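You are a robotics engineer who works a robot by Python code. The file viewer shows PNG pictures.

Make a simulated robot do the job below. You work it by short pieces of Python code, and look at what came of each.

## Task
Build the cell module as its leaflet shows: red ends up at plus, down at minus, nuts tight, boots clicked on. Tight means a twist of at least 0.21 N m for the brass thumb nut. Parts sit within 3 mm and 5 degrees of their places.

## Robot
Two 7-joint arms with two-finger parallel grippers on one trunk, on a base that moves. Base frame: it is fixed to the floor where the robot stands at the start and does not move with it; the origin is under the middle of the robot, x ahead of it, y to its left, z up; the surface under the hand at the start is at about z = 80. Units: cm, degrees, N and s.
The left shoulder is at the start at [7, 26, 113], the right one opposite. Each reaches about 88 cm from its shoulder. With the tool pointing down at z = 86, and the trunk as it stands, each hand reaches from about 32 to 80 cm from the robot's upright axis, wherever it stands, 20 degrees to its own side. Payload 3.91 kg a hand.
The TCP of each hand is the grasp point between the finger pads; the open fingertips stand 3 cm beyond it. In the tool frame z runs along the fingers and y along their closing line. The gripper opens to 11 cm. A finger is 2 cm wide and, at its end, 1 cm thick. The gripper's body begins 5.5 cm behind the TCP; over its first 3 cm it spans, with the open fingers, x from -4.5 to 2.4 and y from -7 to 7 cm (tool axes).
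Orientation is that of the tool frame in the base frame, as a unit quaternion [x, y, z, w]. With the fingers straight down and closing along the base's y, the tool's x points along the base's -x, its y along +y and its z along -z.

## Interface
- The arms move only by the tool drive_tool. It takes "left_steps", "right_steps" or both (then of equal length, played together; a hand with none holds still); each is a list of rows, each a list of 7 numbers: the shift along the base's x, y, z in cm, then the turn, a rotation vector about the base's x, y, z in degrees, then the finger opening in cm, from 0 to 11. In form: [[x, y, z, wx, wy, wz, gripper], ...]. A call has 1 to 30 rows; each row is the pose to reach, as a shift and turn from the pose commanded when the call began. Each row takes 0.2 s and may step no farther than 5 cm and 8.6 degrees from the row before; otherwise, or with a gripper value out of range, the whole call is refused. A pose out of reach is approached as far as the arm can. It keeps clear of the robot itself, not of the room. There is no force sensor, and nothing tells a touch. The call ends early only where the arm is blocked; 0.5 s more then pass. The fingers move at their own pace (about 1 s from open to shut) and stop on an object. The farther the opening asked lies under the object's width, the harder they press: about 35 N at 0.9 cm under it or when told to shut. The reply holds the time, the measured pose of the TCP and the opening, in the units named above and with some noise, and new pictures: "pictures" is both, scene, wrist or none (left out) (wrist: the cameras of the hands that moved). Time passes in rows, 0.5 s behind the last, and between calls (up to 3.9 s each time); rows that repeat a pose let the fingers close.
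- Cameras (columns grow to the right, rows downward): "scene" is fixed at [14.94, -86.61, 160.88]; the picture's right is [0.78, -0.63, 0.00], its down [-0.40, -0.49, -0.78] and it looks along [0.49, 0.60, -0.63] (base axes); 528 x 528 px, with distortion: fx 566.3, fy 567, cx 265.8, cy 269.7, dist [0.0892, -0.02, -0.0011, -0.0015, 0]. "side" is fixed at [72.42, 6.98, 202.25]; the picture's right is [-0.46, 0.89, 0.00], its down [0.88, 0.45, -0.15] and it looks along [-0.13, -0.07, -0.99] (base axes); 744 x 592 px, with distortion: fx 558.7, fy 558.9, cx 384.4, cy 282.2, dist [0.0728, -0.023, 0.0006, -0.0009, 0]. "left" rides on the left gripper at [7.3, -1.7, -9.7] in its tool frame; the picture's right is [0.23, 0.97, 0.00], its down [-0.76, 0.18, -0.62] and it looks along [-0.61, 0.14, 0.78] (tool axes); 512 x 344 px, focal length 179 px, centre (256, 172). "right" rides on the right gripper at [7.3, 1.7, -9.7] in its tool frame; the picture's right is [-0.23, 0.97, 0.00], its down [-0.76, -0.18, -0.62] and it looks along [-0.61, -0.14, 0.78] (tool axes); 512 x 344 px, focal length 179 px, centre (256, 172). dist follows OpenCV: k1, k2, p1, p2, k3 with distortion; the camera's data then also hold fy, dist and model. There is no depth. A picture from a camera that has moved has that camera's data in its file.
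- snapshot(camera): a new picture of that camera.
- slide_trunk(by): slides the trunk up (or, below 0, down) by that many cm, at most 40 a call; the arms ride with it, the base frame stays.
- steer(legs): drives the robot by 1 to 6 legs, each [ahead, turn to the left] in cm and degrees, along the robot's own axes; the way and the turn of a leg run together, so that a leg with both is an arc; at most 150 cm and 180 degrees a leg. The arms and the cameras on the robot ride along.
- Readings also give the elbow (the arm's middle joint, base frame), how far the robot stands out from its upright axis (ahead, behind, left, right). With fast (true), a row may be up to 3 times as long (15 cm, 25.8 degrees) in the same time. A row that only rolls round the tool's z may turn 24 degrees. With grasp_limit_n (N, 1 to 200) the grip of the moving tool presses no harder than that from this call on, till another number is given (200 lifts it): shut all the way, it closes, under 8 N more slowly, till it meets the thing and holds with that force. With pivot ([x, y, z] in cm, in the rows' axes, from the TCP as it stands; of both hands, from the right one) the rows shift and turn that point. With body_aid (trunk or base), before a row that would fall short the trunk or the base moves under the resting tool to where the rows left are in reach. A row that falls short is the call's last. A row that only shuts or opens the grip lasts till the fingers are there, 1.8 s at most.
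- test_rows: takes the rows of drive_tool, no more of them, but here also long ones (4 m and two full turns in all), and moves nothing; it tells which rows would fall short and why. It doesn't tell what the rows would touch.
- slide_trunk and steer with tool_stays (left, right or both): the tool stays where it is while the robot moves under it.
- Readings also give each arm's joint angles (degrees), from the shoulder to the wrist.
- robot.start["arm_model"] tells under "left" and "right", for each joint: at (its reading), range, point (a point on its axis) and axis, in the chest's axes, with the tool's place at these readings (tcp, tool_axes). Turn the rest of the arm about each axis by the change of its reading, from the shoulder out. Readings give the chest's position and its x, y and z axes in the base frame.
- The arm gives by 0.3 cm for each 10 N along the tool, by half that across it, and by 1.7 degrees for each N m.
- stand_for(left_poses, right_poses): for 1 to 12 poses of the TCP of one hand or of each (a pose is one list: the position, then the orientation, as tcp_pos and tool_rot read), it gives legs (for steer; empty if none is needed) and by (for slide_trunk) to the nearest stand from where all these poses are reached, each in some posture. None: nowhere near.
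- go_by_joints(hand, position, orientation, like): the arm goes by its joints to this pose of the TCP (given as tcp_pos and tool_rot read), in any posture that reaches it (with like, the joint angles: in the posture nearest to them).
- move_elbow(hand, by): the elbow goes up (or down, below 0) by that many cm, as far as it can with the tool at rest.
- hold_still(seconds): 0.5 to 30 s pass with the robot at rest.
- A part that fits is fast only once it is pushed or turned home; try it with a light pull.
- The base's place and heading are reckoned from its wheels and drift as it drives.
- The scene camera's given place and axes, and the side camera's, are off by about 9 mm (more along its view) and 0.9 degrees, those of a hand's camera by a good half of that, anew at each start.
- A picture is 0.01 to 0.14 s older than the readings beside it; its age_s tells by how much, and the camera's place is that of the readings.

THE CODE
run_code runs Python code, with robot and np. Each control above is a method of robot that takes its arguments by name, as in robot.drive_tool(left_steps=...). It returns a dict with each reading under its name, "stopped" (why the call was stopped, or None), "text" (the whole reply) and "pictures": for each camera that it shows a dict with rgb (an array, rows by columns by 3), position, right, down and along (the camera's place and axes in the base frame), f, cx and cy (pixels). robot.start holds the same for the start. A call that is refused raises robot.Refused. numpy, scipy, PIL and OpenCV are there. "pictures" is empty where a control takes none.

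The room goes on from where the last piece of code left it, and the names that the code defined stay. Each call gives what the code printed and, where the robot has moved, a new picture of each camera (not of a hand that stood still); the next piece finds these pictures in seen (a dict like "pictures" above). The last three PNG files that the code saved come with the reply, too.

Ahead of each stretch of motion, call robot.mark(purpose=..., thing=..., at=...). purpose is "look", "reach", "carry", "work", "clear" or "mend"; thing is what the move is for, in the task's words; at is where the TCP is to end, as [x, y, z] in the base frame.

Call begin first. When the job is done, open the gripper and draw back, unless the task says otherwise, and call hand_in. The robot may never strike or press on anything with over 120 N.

Request:
begin()

```text
The code runs in /workdir/runs/start0.
time_s: 0.0
left_tcp_pos: [55.73, 30.02, 114.45]
left_tool_rot: [0.0, 1.0, 0.0, 0.001]
left_grip_width: 11.02
left_joint angles: [138.5, 22.7, -130.8, 78.9, -83.6, 46.0, 132.3]
left_elbow: [32.21, 38.28, 138.63]
right_tcp_pos: [37.26, -10.73, 117.48]
right_tool_rot: [0.0, 1.0, -0.001, 0.0]
right_grip_width: 11.0
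right_joint angles: [139.1, 18.3, -89.4, 114.3, -83.6, 48.9, -170.9]
right_elbow: [31.22, -34.99, 140.94]
trunk travel left (down, up): [-64.0, 30.0]
robot x, y, heading: [0.02, -0.1, -0.0]
stands out: [61.2, 28.4, 46.9, 40.5]
chest position: [0.06, -0.07, 113.04]
chest axes: [[1.0, 0.0, -0.0002], [0.0, 1.0, -0.0001], [0.0002, 0.0001, 1.0]]
at 0 s; pictures: scene, right, left, side
```

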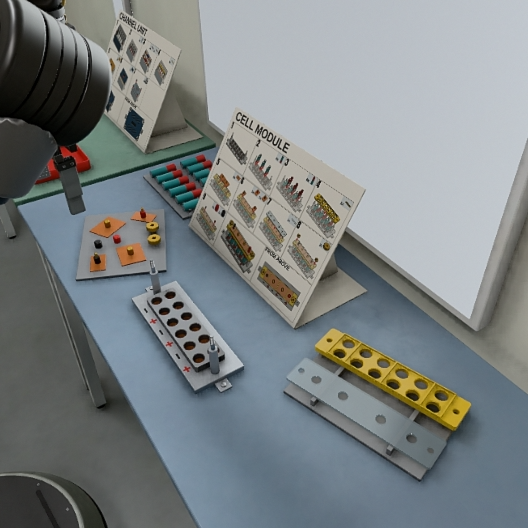

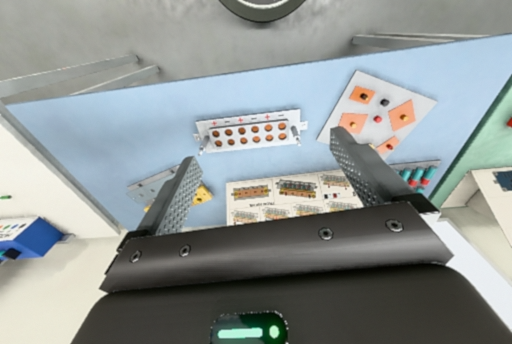

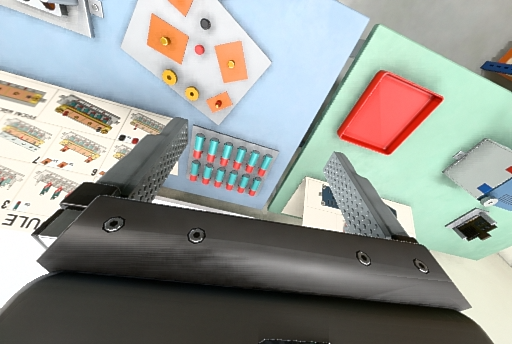

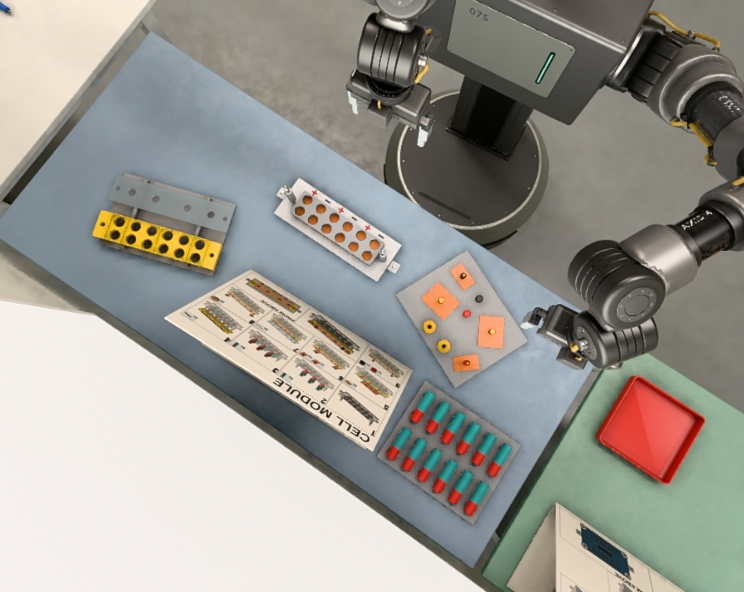

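```python
import numpy as np, cv2, os
from PIL import Image
print(robot.start.keys())
print(robot.start['arm_model'])
for k,v in robot.start['pictures'].items():
    print(k,{a:(b if a!='rgb' else b.shape) for a,b in v.items()})
P=robot.start['pictures']
def crop(img,box,s,name):
    x0,y0,x1,y1=box
    im=Image.fromarray(img[y0:y1,x0:x1]).resize((int((x1-x0)*s),int((y1-y0)*s)),Image.LANCZOS)
    im.save(name)
crop(P['scene']['rgb'],(180,95,380,335),5,'a.png')
crop(np.ascontiguousarray(P['side']['rgb']),(155,255,425,460),5,'b.png')
Image.open('b.png').rotate(180).save('b.png')
print(os.getcwd())
```

```text
dict_keys(['stopped', 'text', 'time_s', 'left_tcp_pos', 'left_tool_rot', 'left_grip_width', 'left_joint angles', 'left_elbow', 'right_tcp_pos', 'right_tool_rot', 'right_grip_width', 'right_joint angles', 'right_elbow', 'trunk travel left (down, up)', 'robot x, y, heading', 'stands out', 'chest position', 'chest axes', 'pictures', 'arm_model'])
{'left': {'at': [138.54, 22.72, -130.84, 78.91, -83.65, 46.03, 132.34], 'range': [[-66.0, 170.0], [-23.0, 147.0], [-147.0, 147.0], [2.0, 144.0], [-84.0, 84.0], [-115.0, 115.0], [-172.0, 172.0]], 'point': [[6.98, 18.77, 0.01], [6.98, 26.01, 0.01], [13.91, 30.39, 7.86], [32.21, 38.46, 25.51], [51.95, 25.88, 25.96], [55.71, 30.01, 20.57], [55.7, 30.01, 15.07]], 'axis': [[0.0, -1.0, -0.0001], [-0.7496, 0.0, 0.6619], [-0.6106, -0.3861, -0.6914], [0.3999, 0.6033, -0.69], [-0.4677, -0.5132, -0.7197], [-0.7392, 0.6735, 0.0002], [0.0002, 0.0, 1.0]], 'slides': [False, False, False, False, False, False, False], 'tcp': [55.7, 30.01, 1.57], 'tool_axes': [[-1.0, -0.0001, 0.0002], [-0.0001, 1.0, 0.0], [-0.0002, 0.0, -1.0]]}, 'right': {'at': [139.06, 18.31, -89.43, 114.26, -83.65, 48.94, -170.86], 'range': [[-66.0, 170.0], [-23.0, 147.0], [-147.0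, 147.0], [2.0, 144.0], [-84.0, 84.0], [-115.0, 115.0], [-172.0, 172.0]], 'point': [[6.98, -18.79, 0.01], [6.98, -26.02, 0.01], [14.04, -29.59, 8.15], [31.13, -34.97, 27.91], [31.4, -11.56, 28.56], [37.18, -10.64, 23.47], [37.18, -10.64, 17.97]], 'axis': [[0.0, -1.0, -0.0001], [0.7556, 0.0, -0.6551], [0.6219, -0.3142, 0.7173], [-0.7576, -0.0095, 0.6527], [0.6485, 0.1037, 0.7542], [-0.1582, 0.9874, 0.0002], [0.0002, 0.0003, -1.0]], 'slides': [False, False, False, False, False, False, False], 'tcp': [37.18, -10.63, 4.47], 'tool_axes': [[-1.0, 0.0007, -0.0002], [0.0007, 1.0, 0.0003], [0.0002, 0.0003, -1.0]]}}
scene {'position': array([ 14.94, -86.61, 160.88]), 'right': array([ 0.7757, -0.6311,  0.    ]), 'down': array([-0.3958, -0.4865, -0.7789]), 'along': array([ 0.4915,  0.6042, -0.6272]), 'f': 566.3, 'cx': 265.8, 'cy': 269.7, 'fy': 567.0, 'dist': array([ 0.0892, -0.02  , -0.0011, -0.0015,  0.    ]), 'model': 'radial', 'age_s': 0.019, 'rgb': (528, 528, 3)}
right {'position': array([ 29.9 ,  -8.92, 127.1 ]), 'right': array([2.282e-01, 9.736e-01, 2.000e-04]), 'down': array([ 0.7616, -0.1786,  0.623 ]), 'along': array([ 0.6066, -0.1419, -0.7823]), 'f': 179.4, 'cx': 256.0, 'cy': 172.0, 'age_s': 0.031, 'rgb': (344, 512, 3)}
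left {'position': array([ 48.52,  28.25, 124.22]), 'right': array([-2.278e-01,  9.737e-01, -6.000e-04]), 'down': array([0.7618, 0.1786, 0.6227]), 'along': array([ 0.6065,  0.1414, -0.7824]), 'f': 179.4, 'cx': 256.0, 'cy': 172.0, 'age_s': 0.013, 'rgb': (344, 512, 3)}
side {'position': array([ 72.42,   6.98, 202.25]), 'right': array([-0.4579,  0.889 ,  0.    ]), 'down': array([ 0.8795,  0.453 , -0.146 ]), 'along': array([-0.1298, -0.0668, -0.9893]), 'f': 558.7, 'cx': 384.4, 'cy': 282.2, 'fy': 558.9, 'dist': array([ 0.0728, -0.023 ,  0.0006, -0.0009,  0.    ]), 'model': 'radial', 'age_s': 0.042, 'rgb': (592, 744, 3)}
/workdir/runs/start0
at 0 s; pictures: a.png, b.png
```

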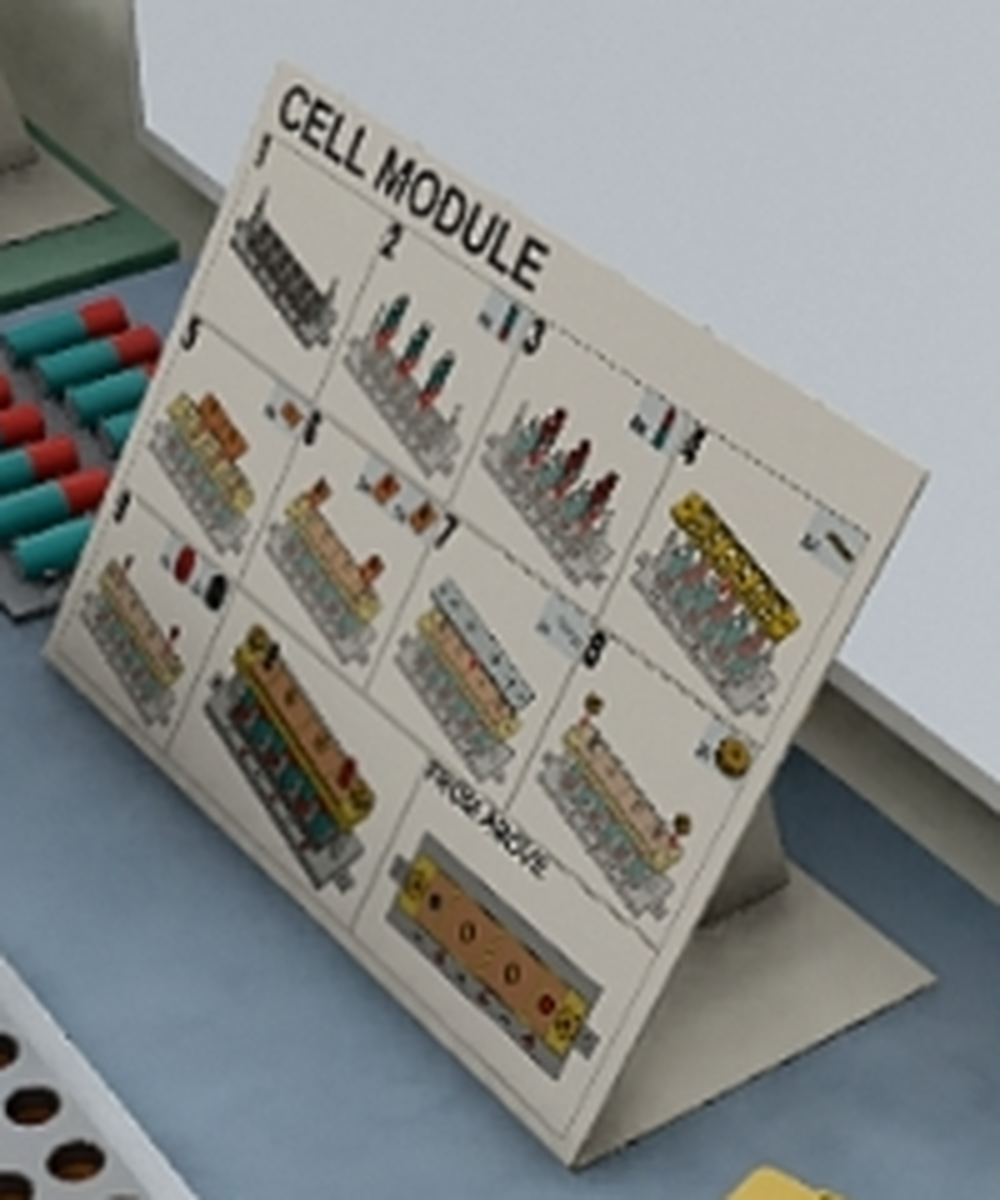

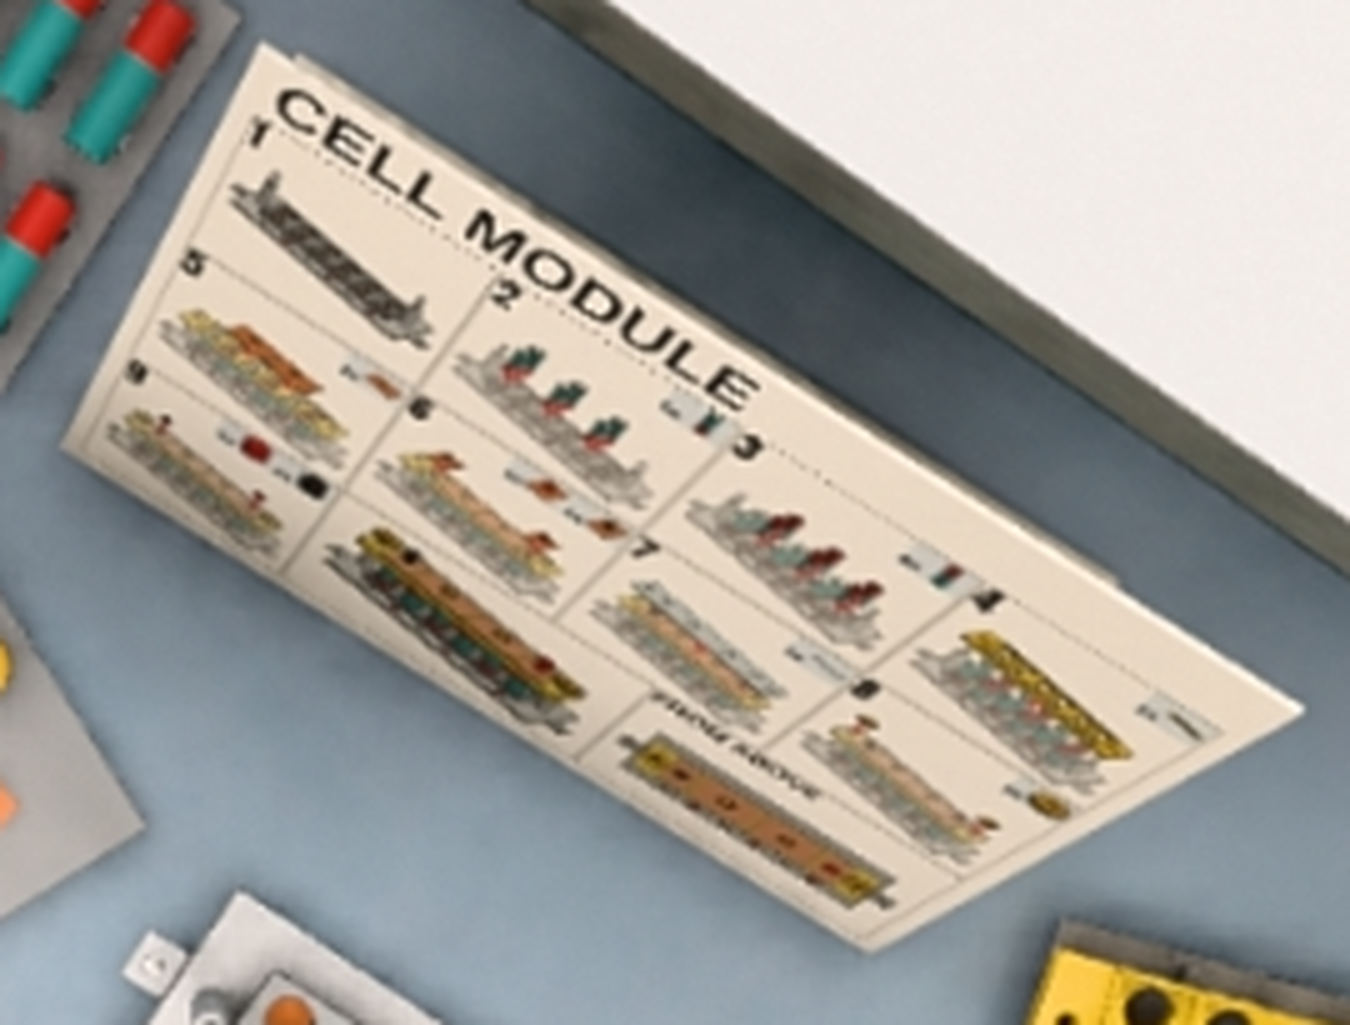

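```python
from scipy.spatial.transform import Rotation as Rot
def snap(cam,n=1):
    acc=None
    for i in range(n):
        r=robot.snapshot(camera=cam)
        p=r['pictures'][cam]
        acc=p['rgb'].astype(np.float32) if acc is None else acc+p['rgb']
    p=dict(p); p['rgb']=np.clip(acc/n+0.5,0,255).astype(np.uint8); p['f32']=acc/n
    return p
r=robot.snapshot(camera='scene'); print(r['text']); print(r.keys())
import time
t=time.time()
S0=snap('scene',12); D0=snap('side',12)
print(time.time()-t)
def warp(img,quad,w,h,name):
    M=cv2.getPerspectiveTransform(np.float32(quad),np.float32([[0,0],[w,0],[w,h],[0,h]]))
    o=cv2.warpPerspective(img,M,(w,h),flags=cv2.INTER_LANCZOS4)
    Image.fromarray(o).save(name); return o
q=np.array([[280,60],[930,472],[572,1168],[45,655]])/5+[180,95]-0.4
warp(S0['rgb'],q,1500,1150,'a.png')
q=np.array([[260,42],[1305,710],[868,950],[60,445]])/5
q=np.array([425,460])-q-0.6
warp(D0['rgb'],q,1500,1150,'b.png');
```

```text
taken
dict_keys(['stopped', 'text', 'taken', 'pictures'])
17.64976453781128
at 0 s; pictures: a.png, b.png
```

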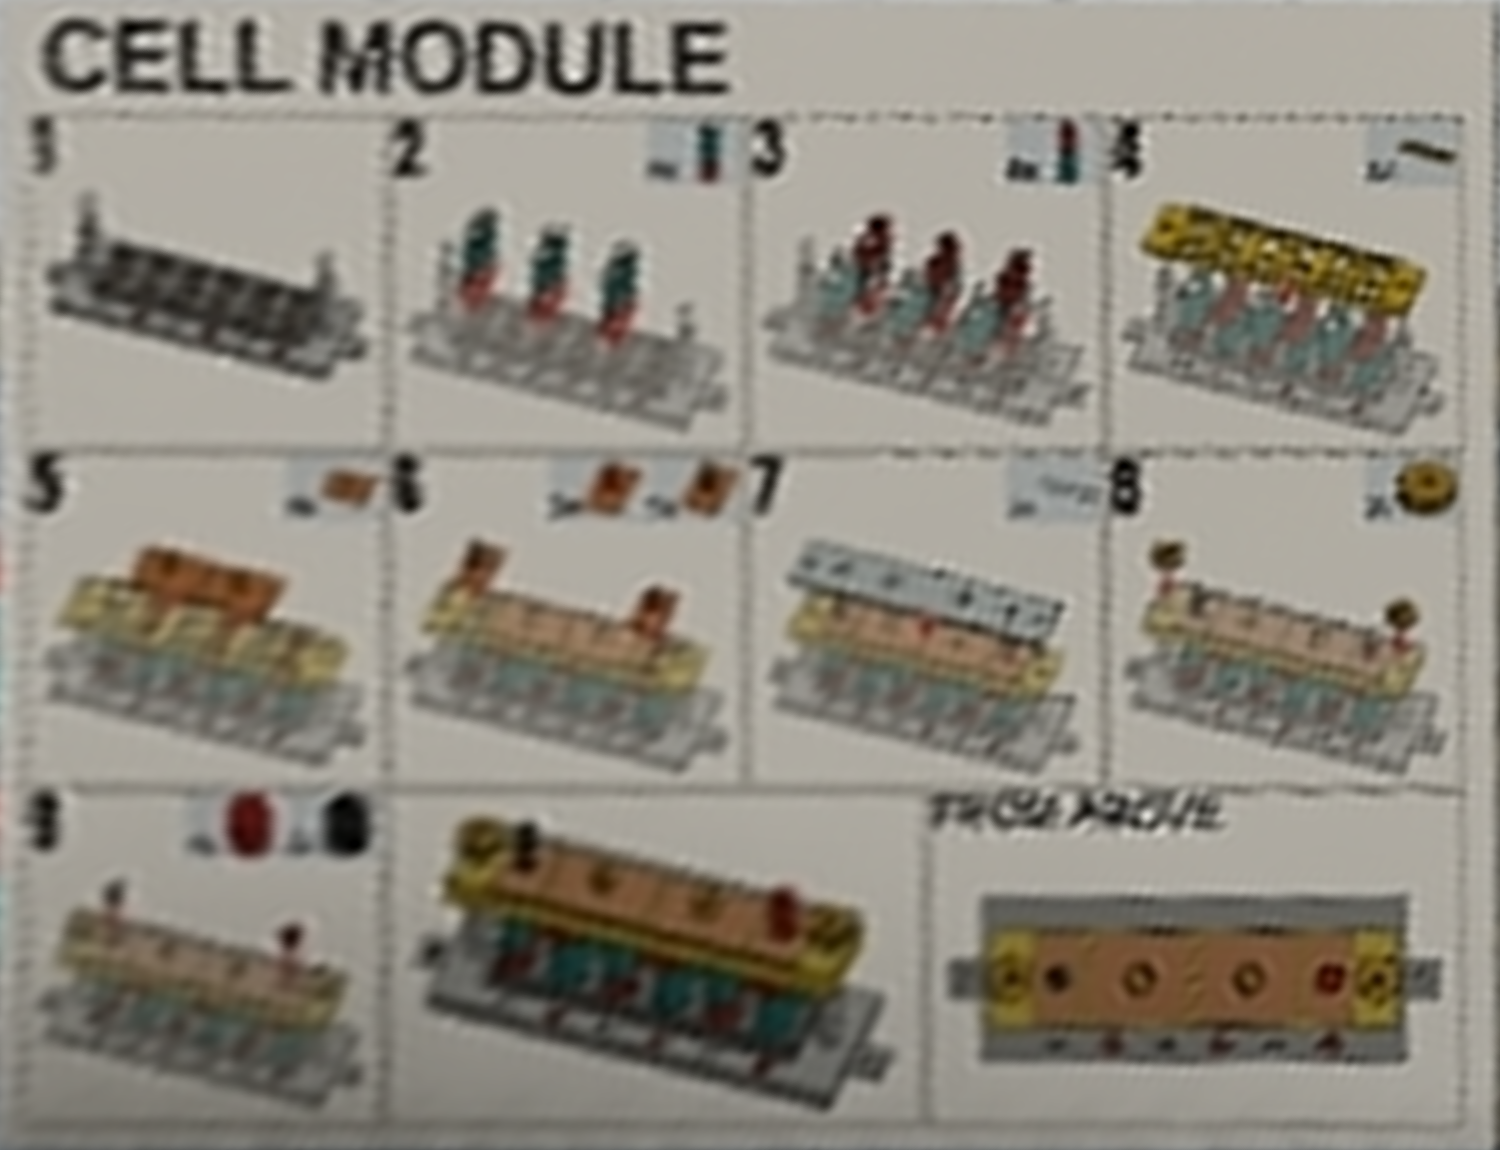

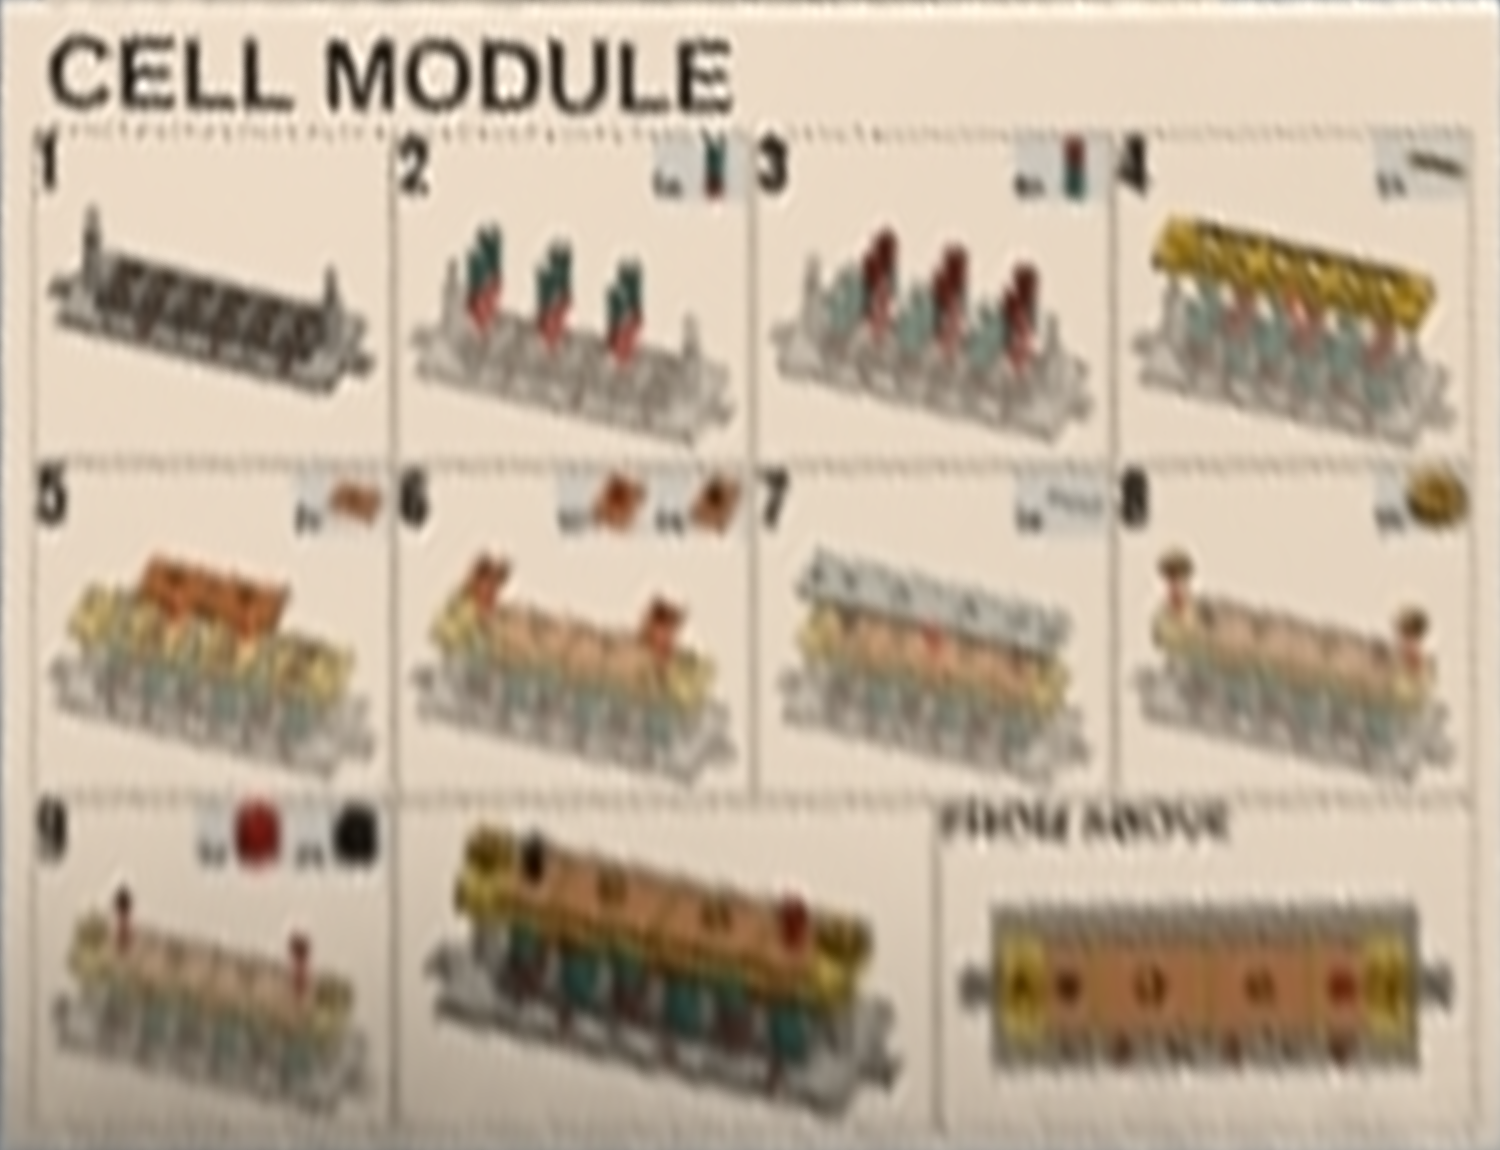

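```python
crop(D0['rgb'],(265,165,415,295),8,'a.png')
crop(D0['rgb'],(370,240,540,530),4.5,'b.png')
crop(D0['rgb'],(80,160,250,290),8,'c.png')
```

```text
at 0 s; pictures: a.png, b.png, c.png
```

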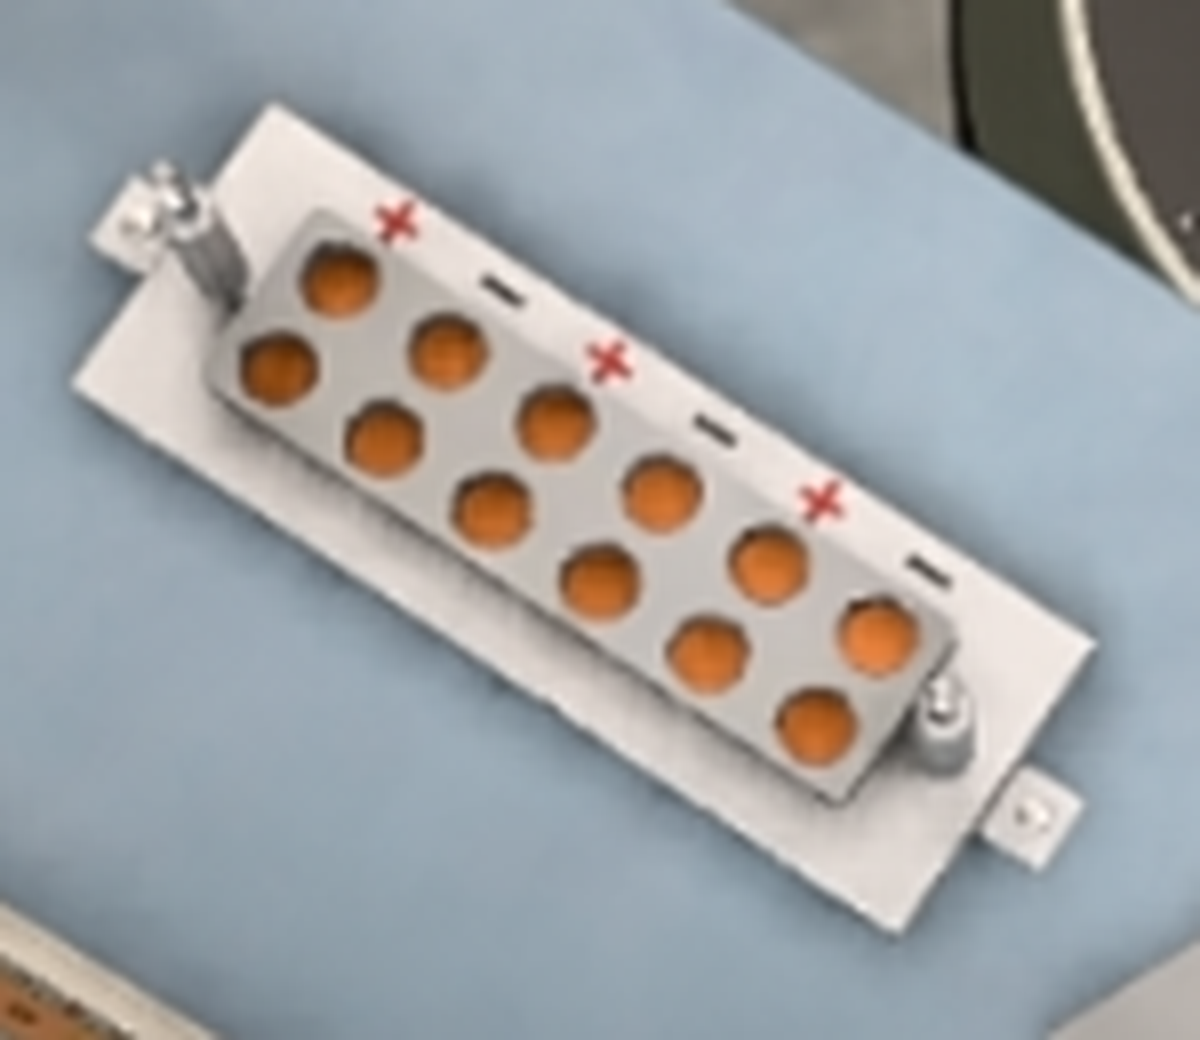

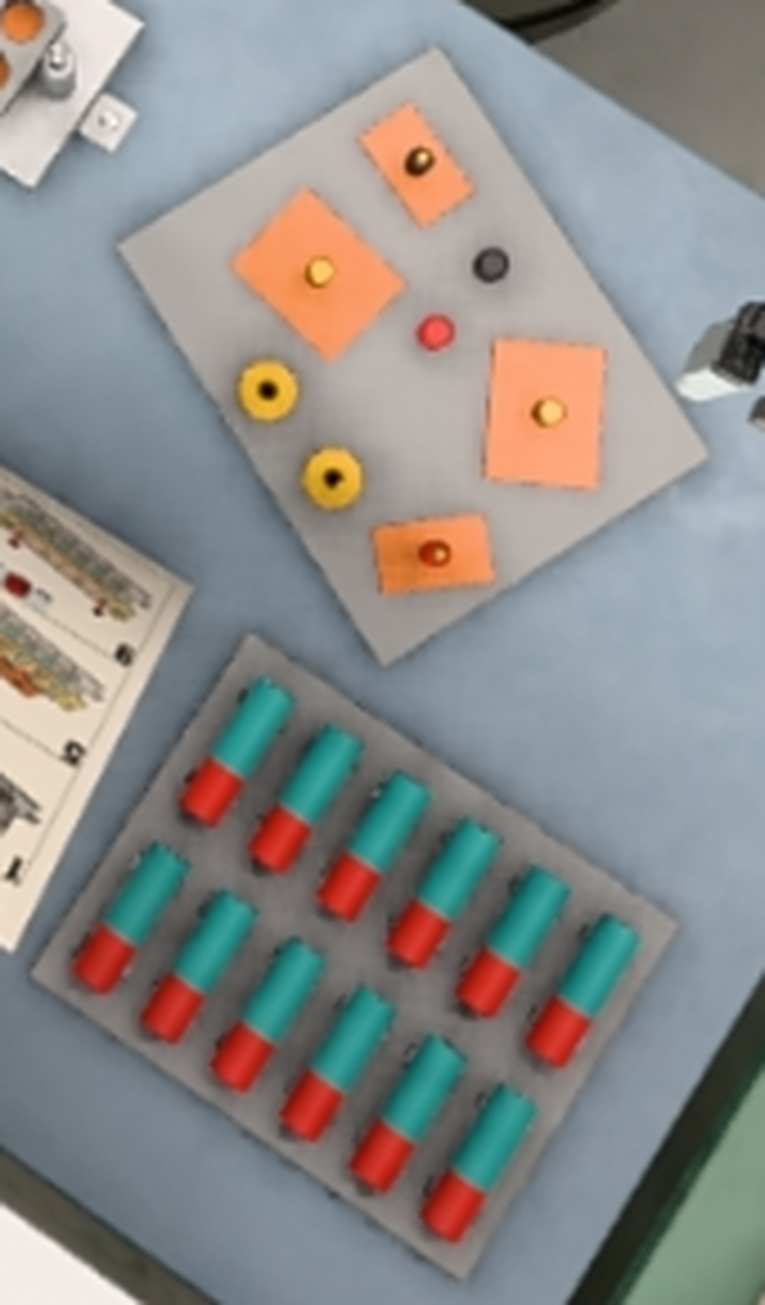

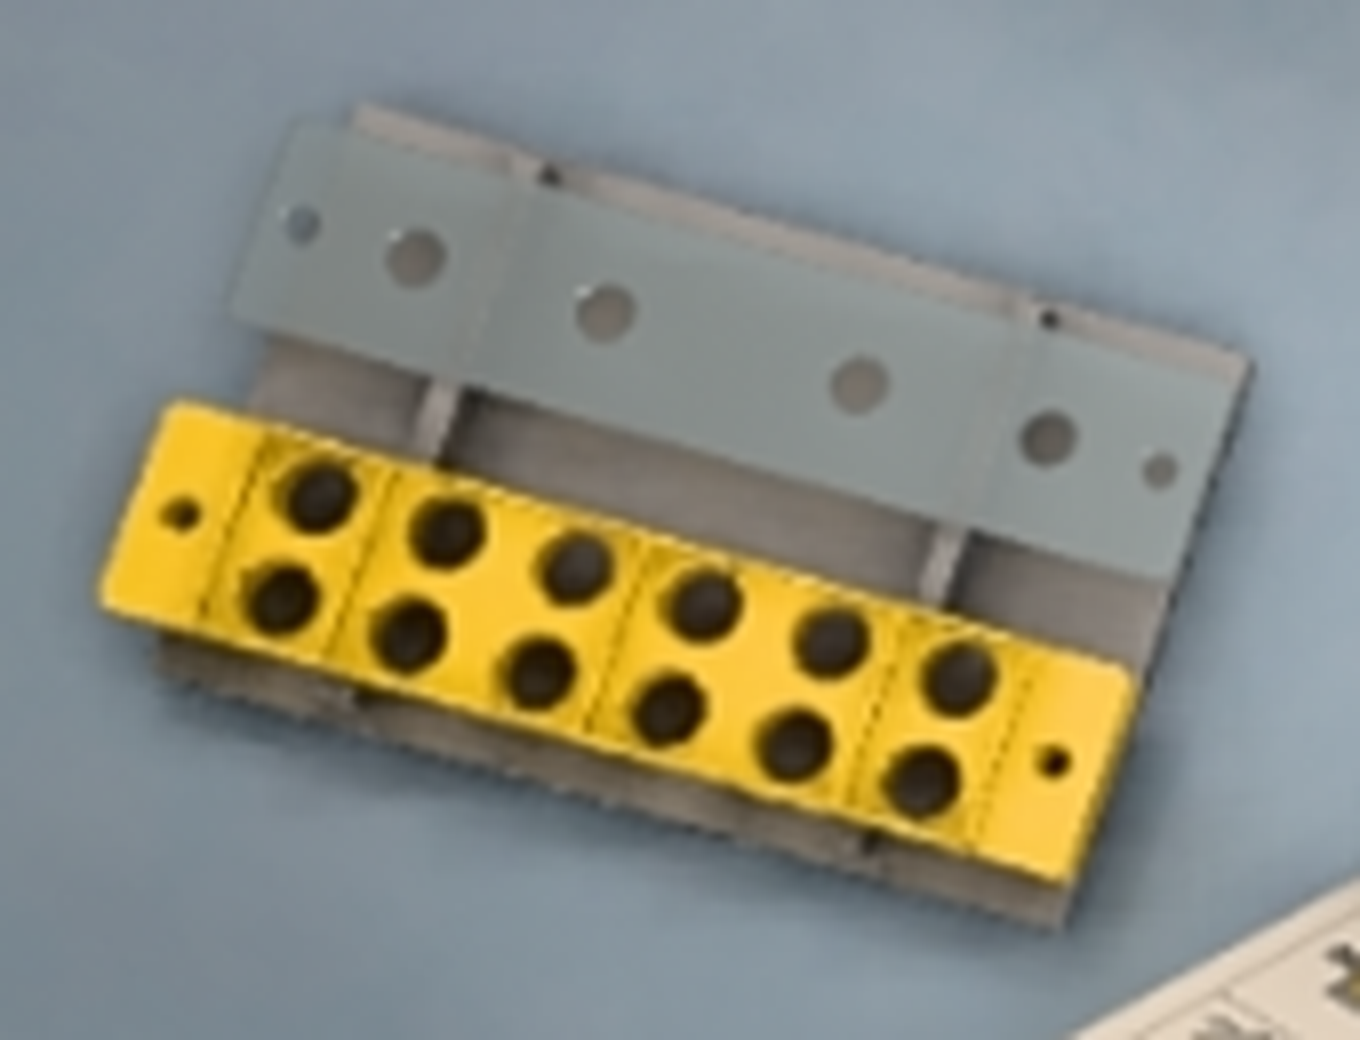

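```python
crop(S0['rgb'],(120,250,260,405),8,'a.png')
crop(S0['rgb'],(65,140,225,290),8,'b.png')
crop(S0['rgb'],(275,315,485,490),6,'c.png')
```

```text
at 0 s; pictures: a.png, b.png, c.png
```

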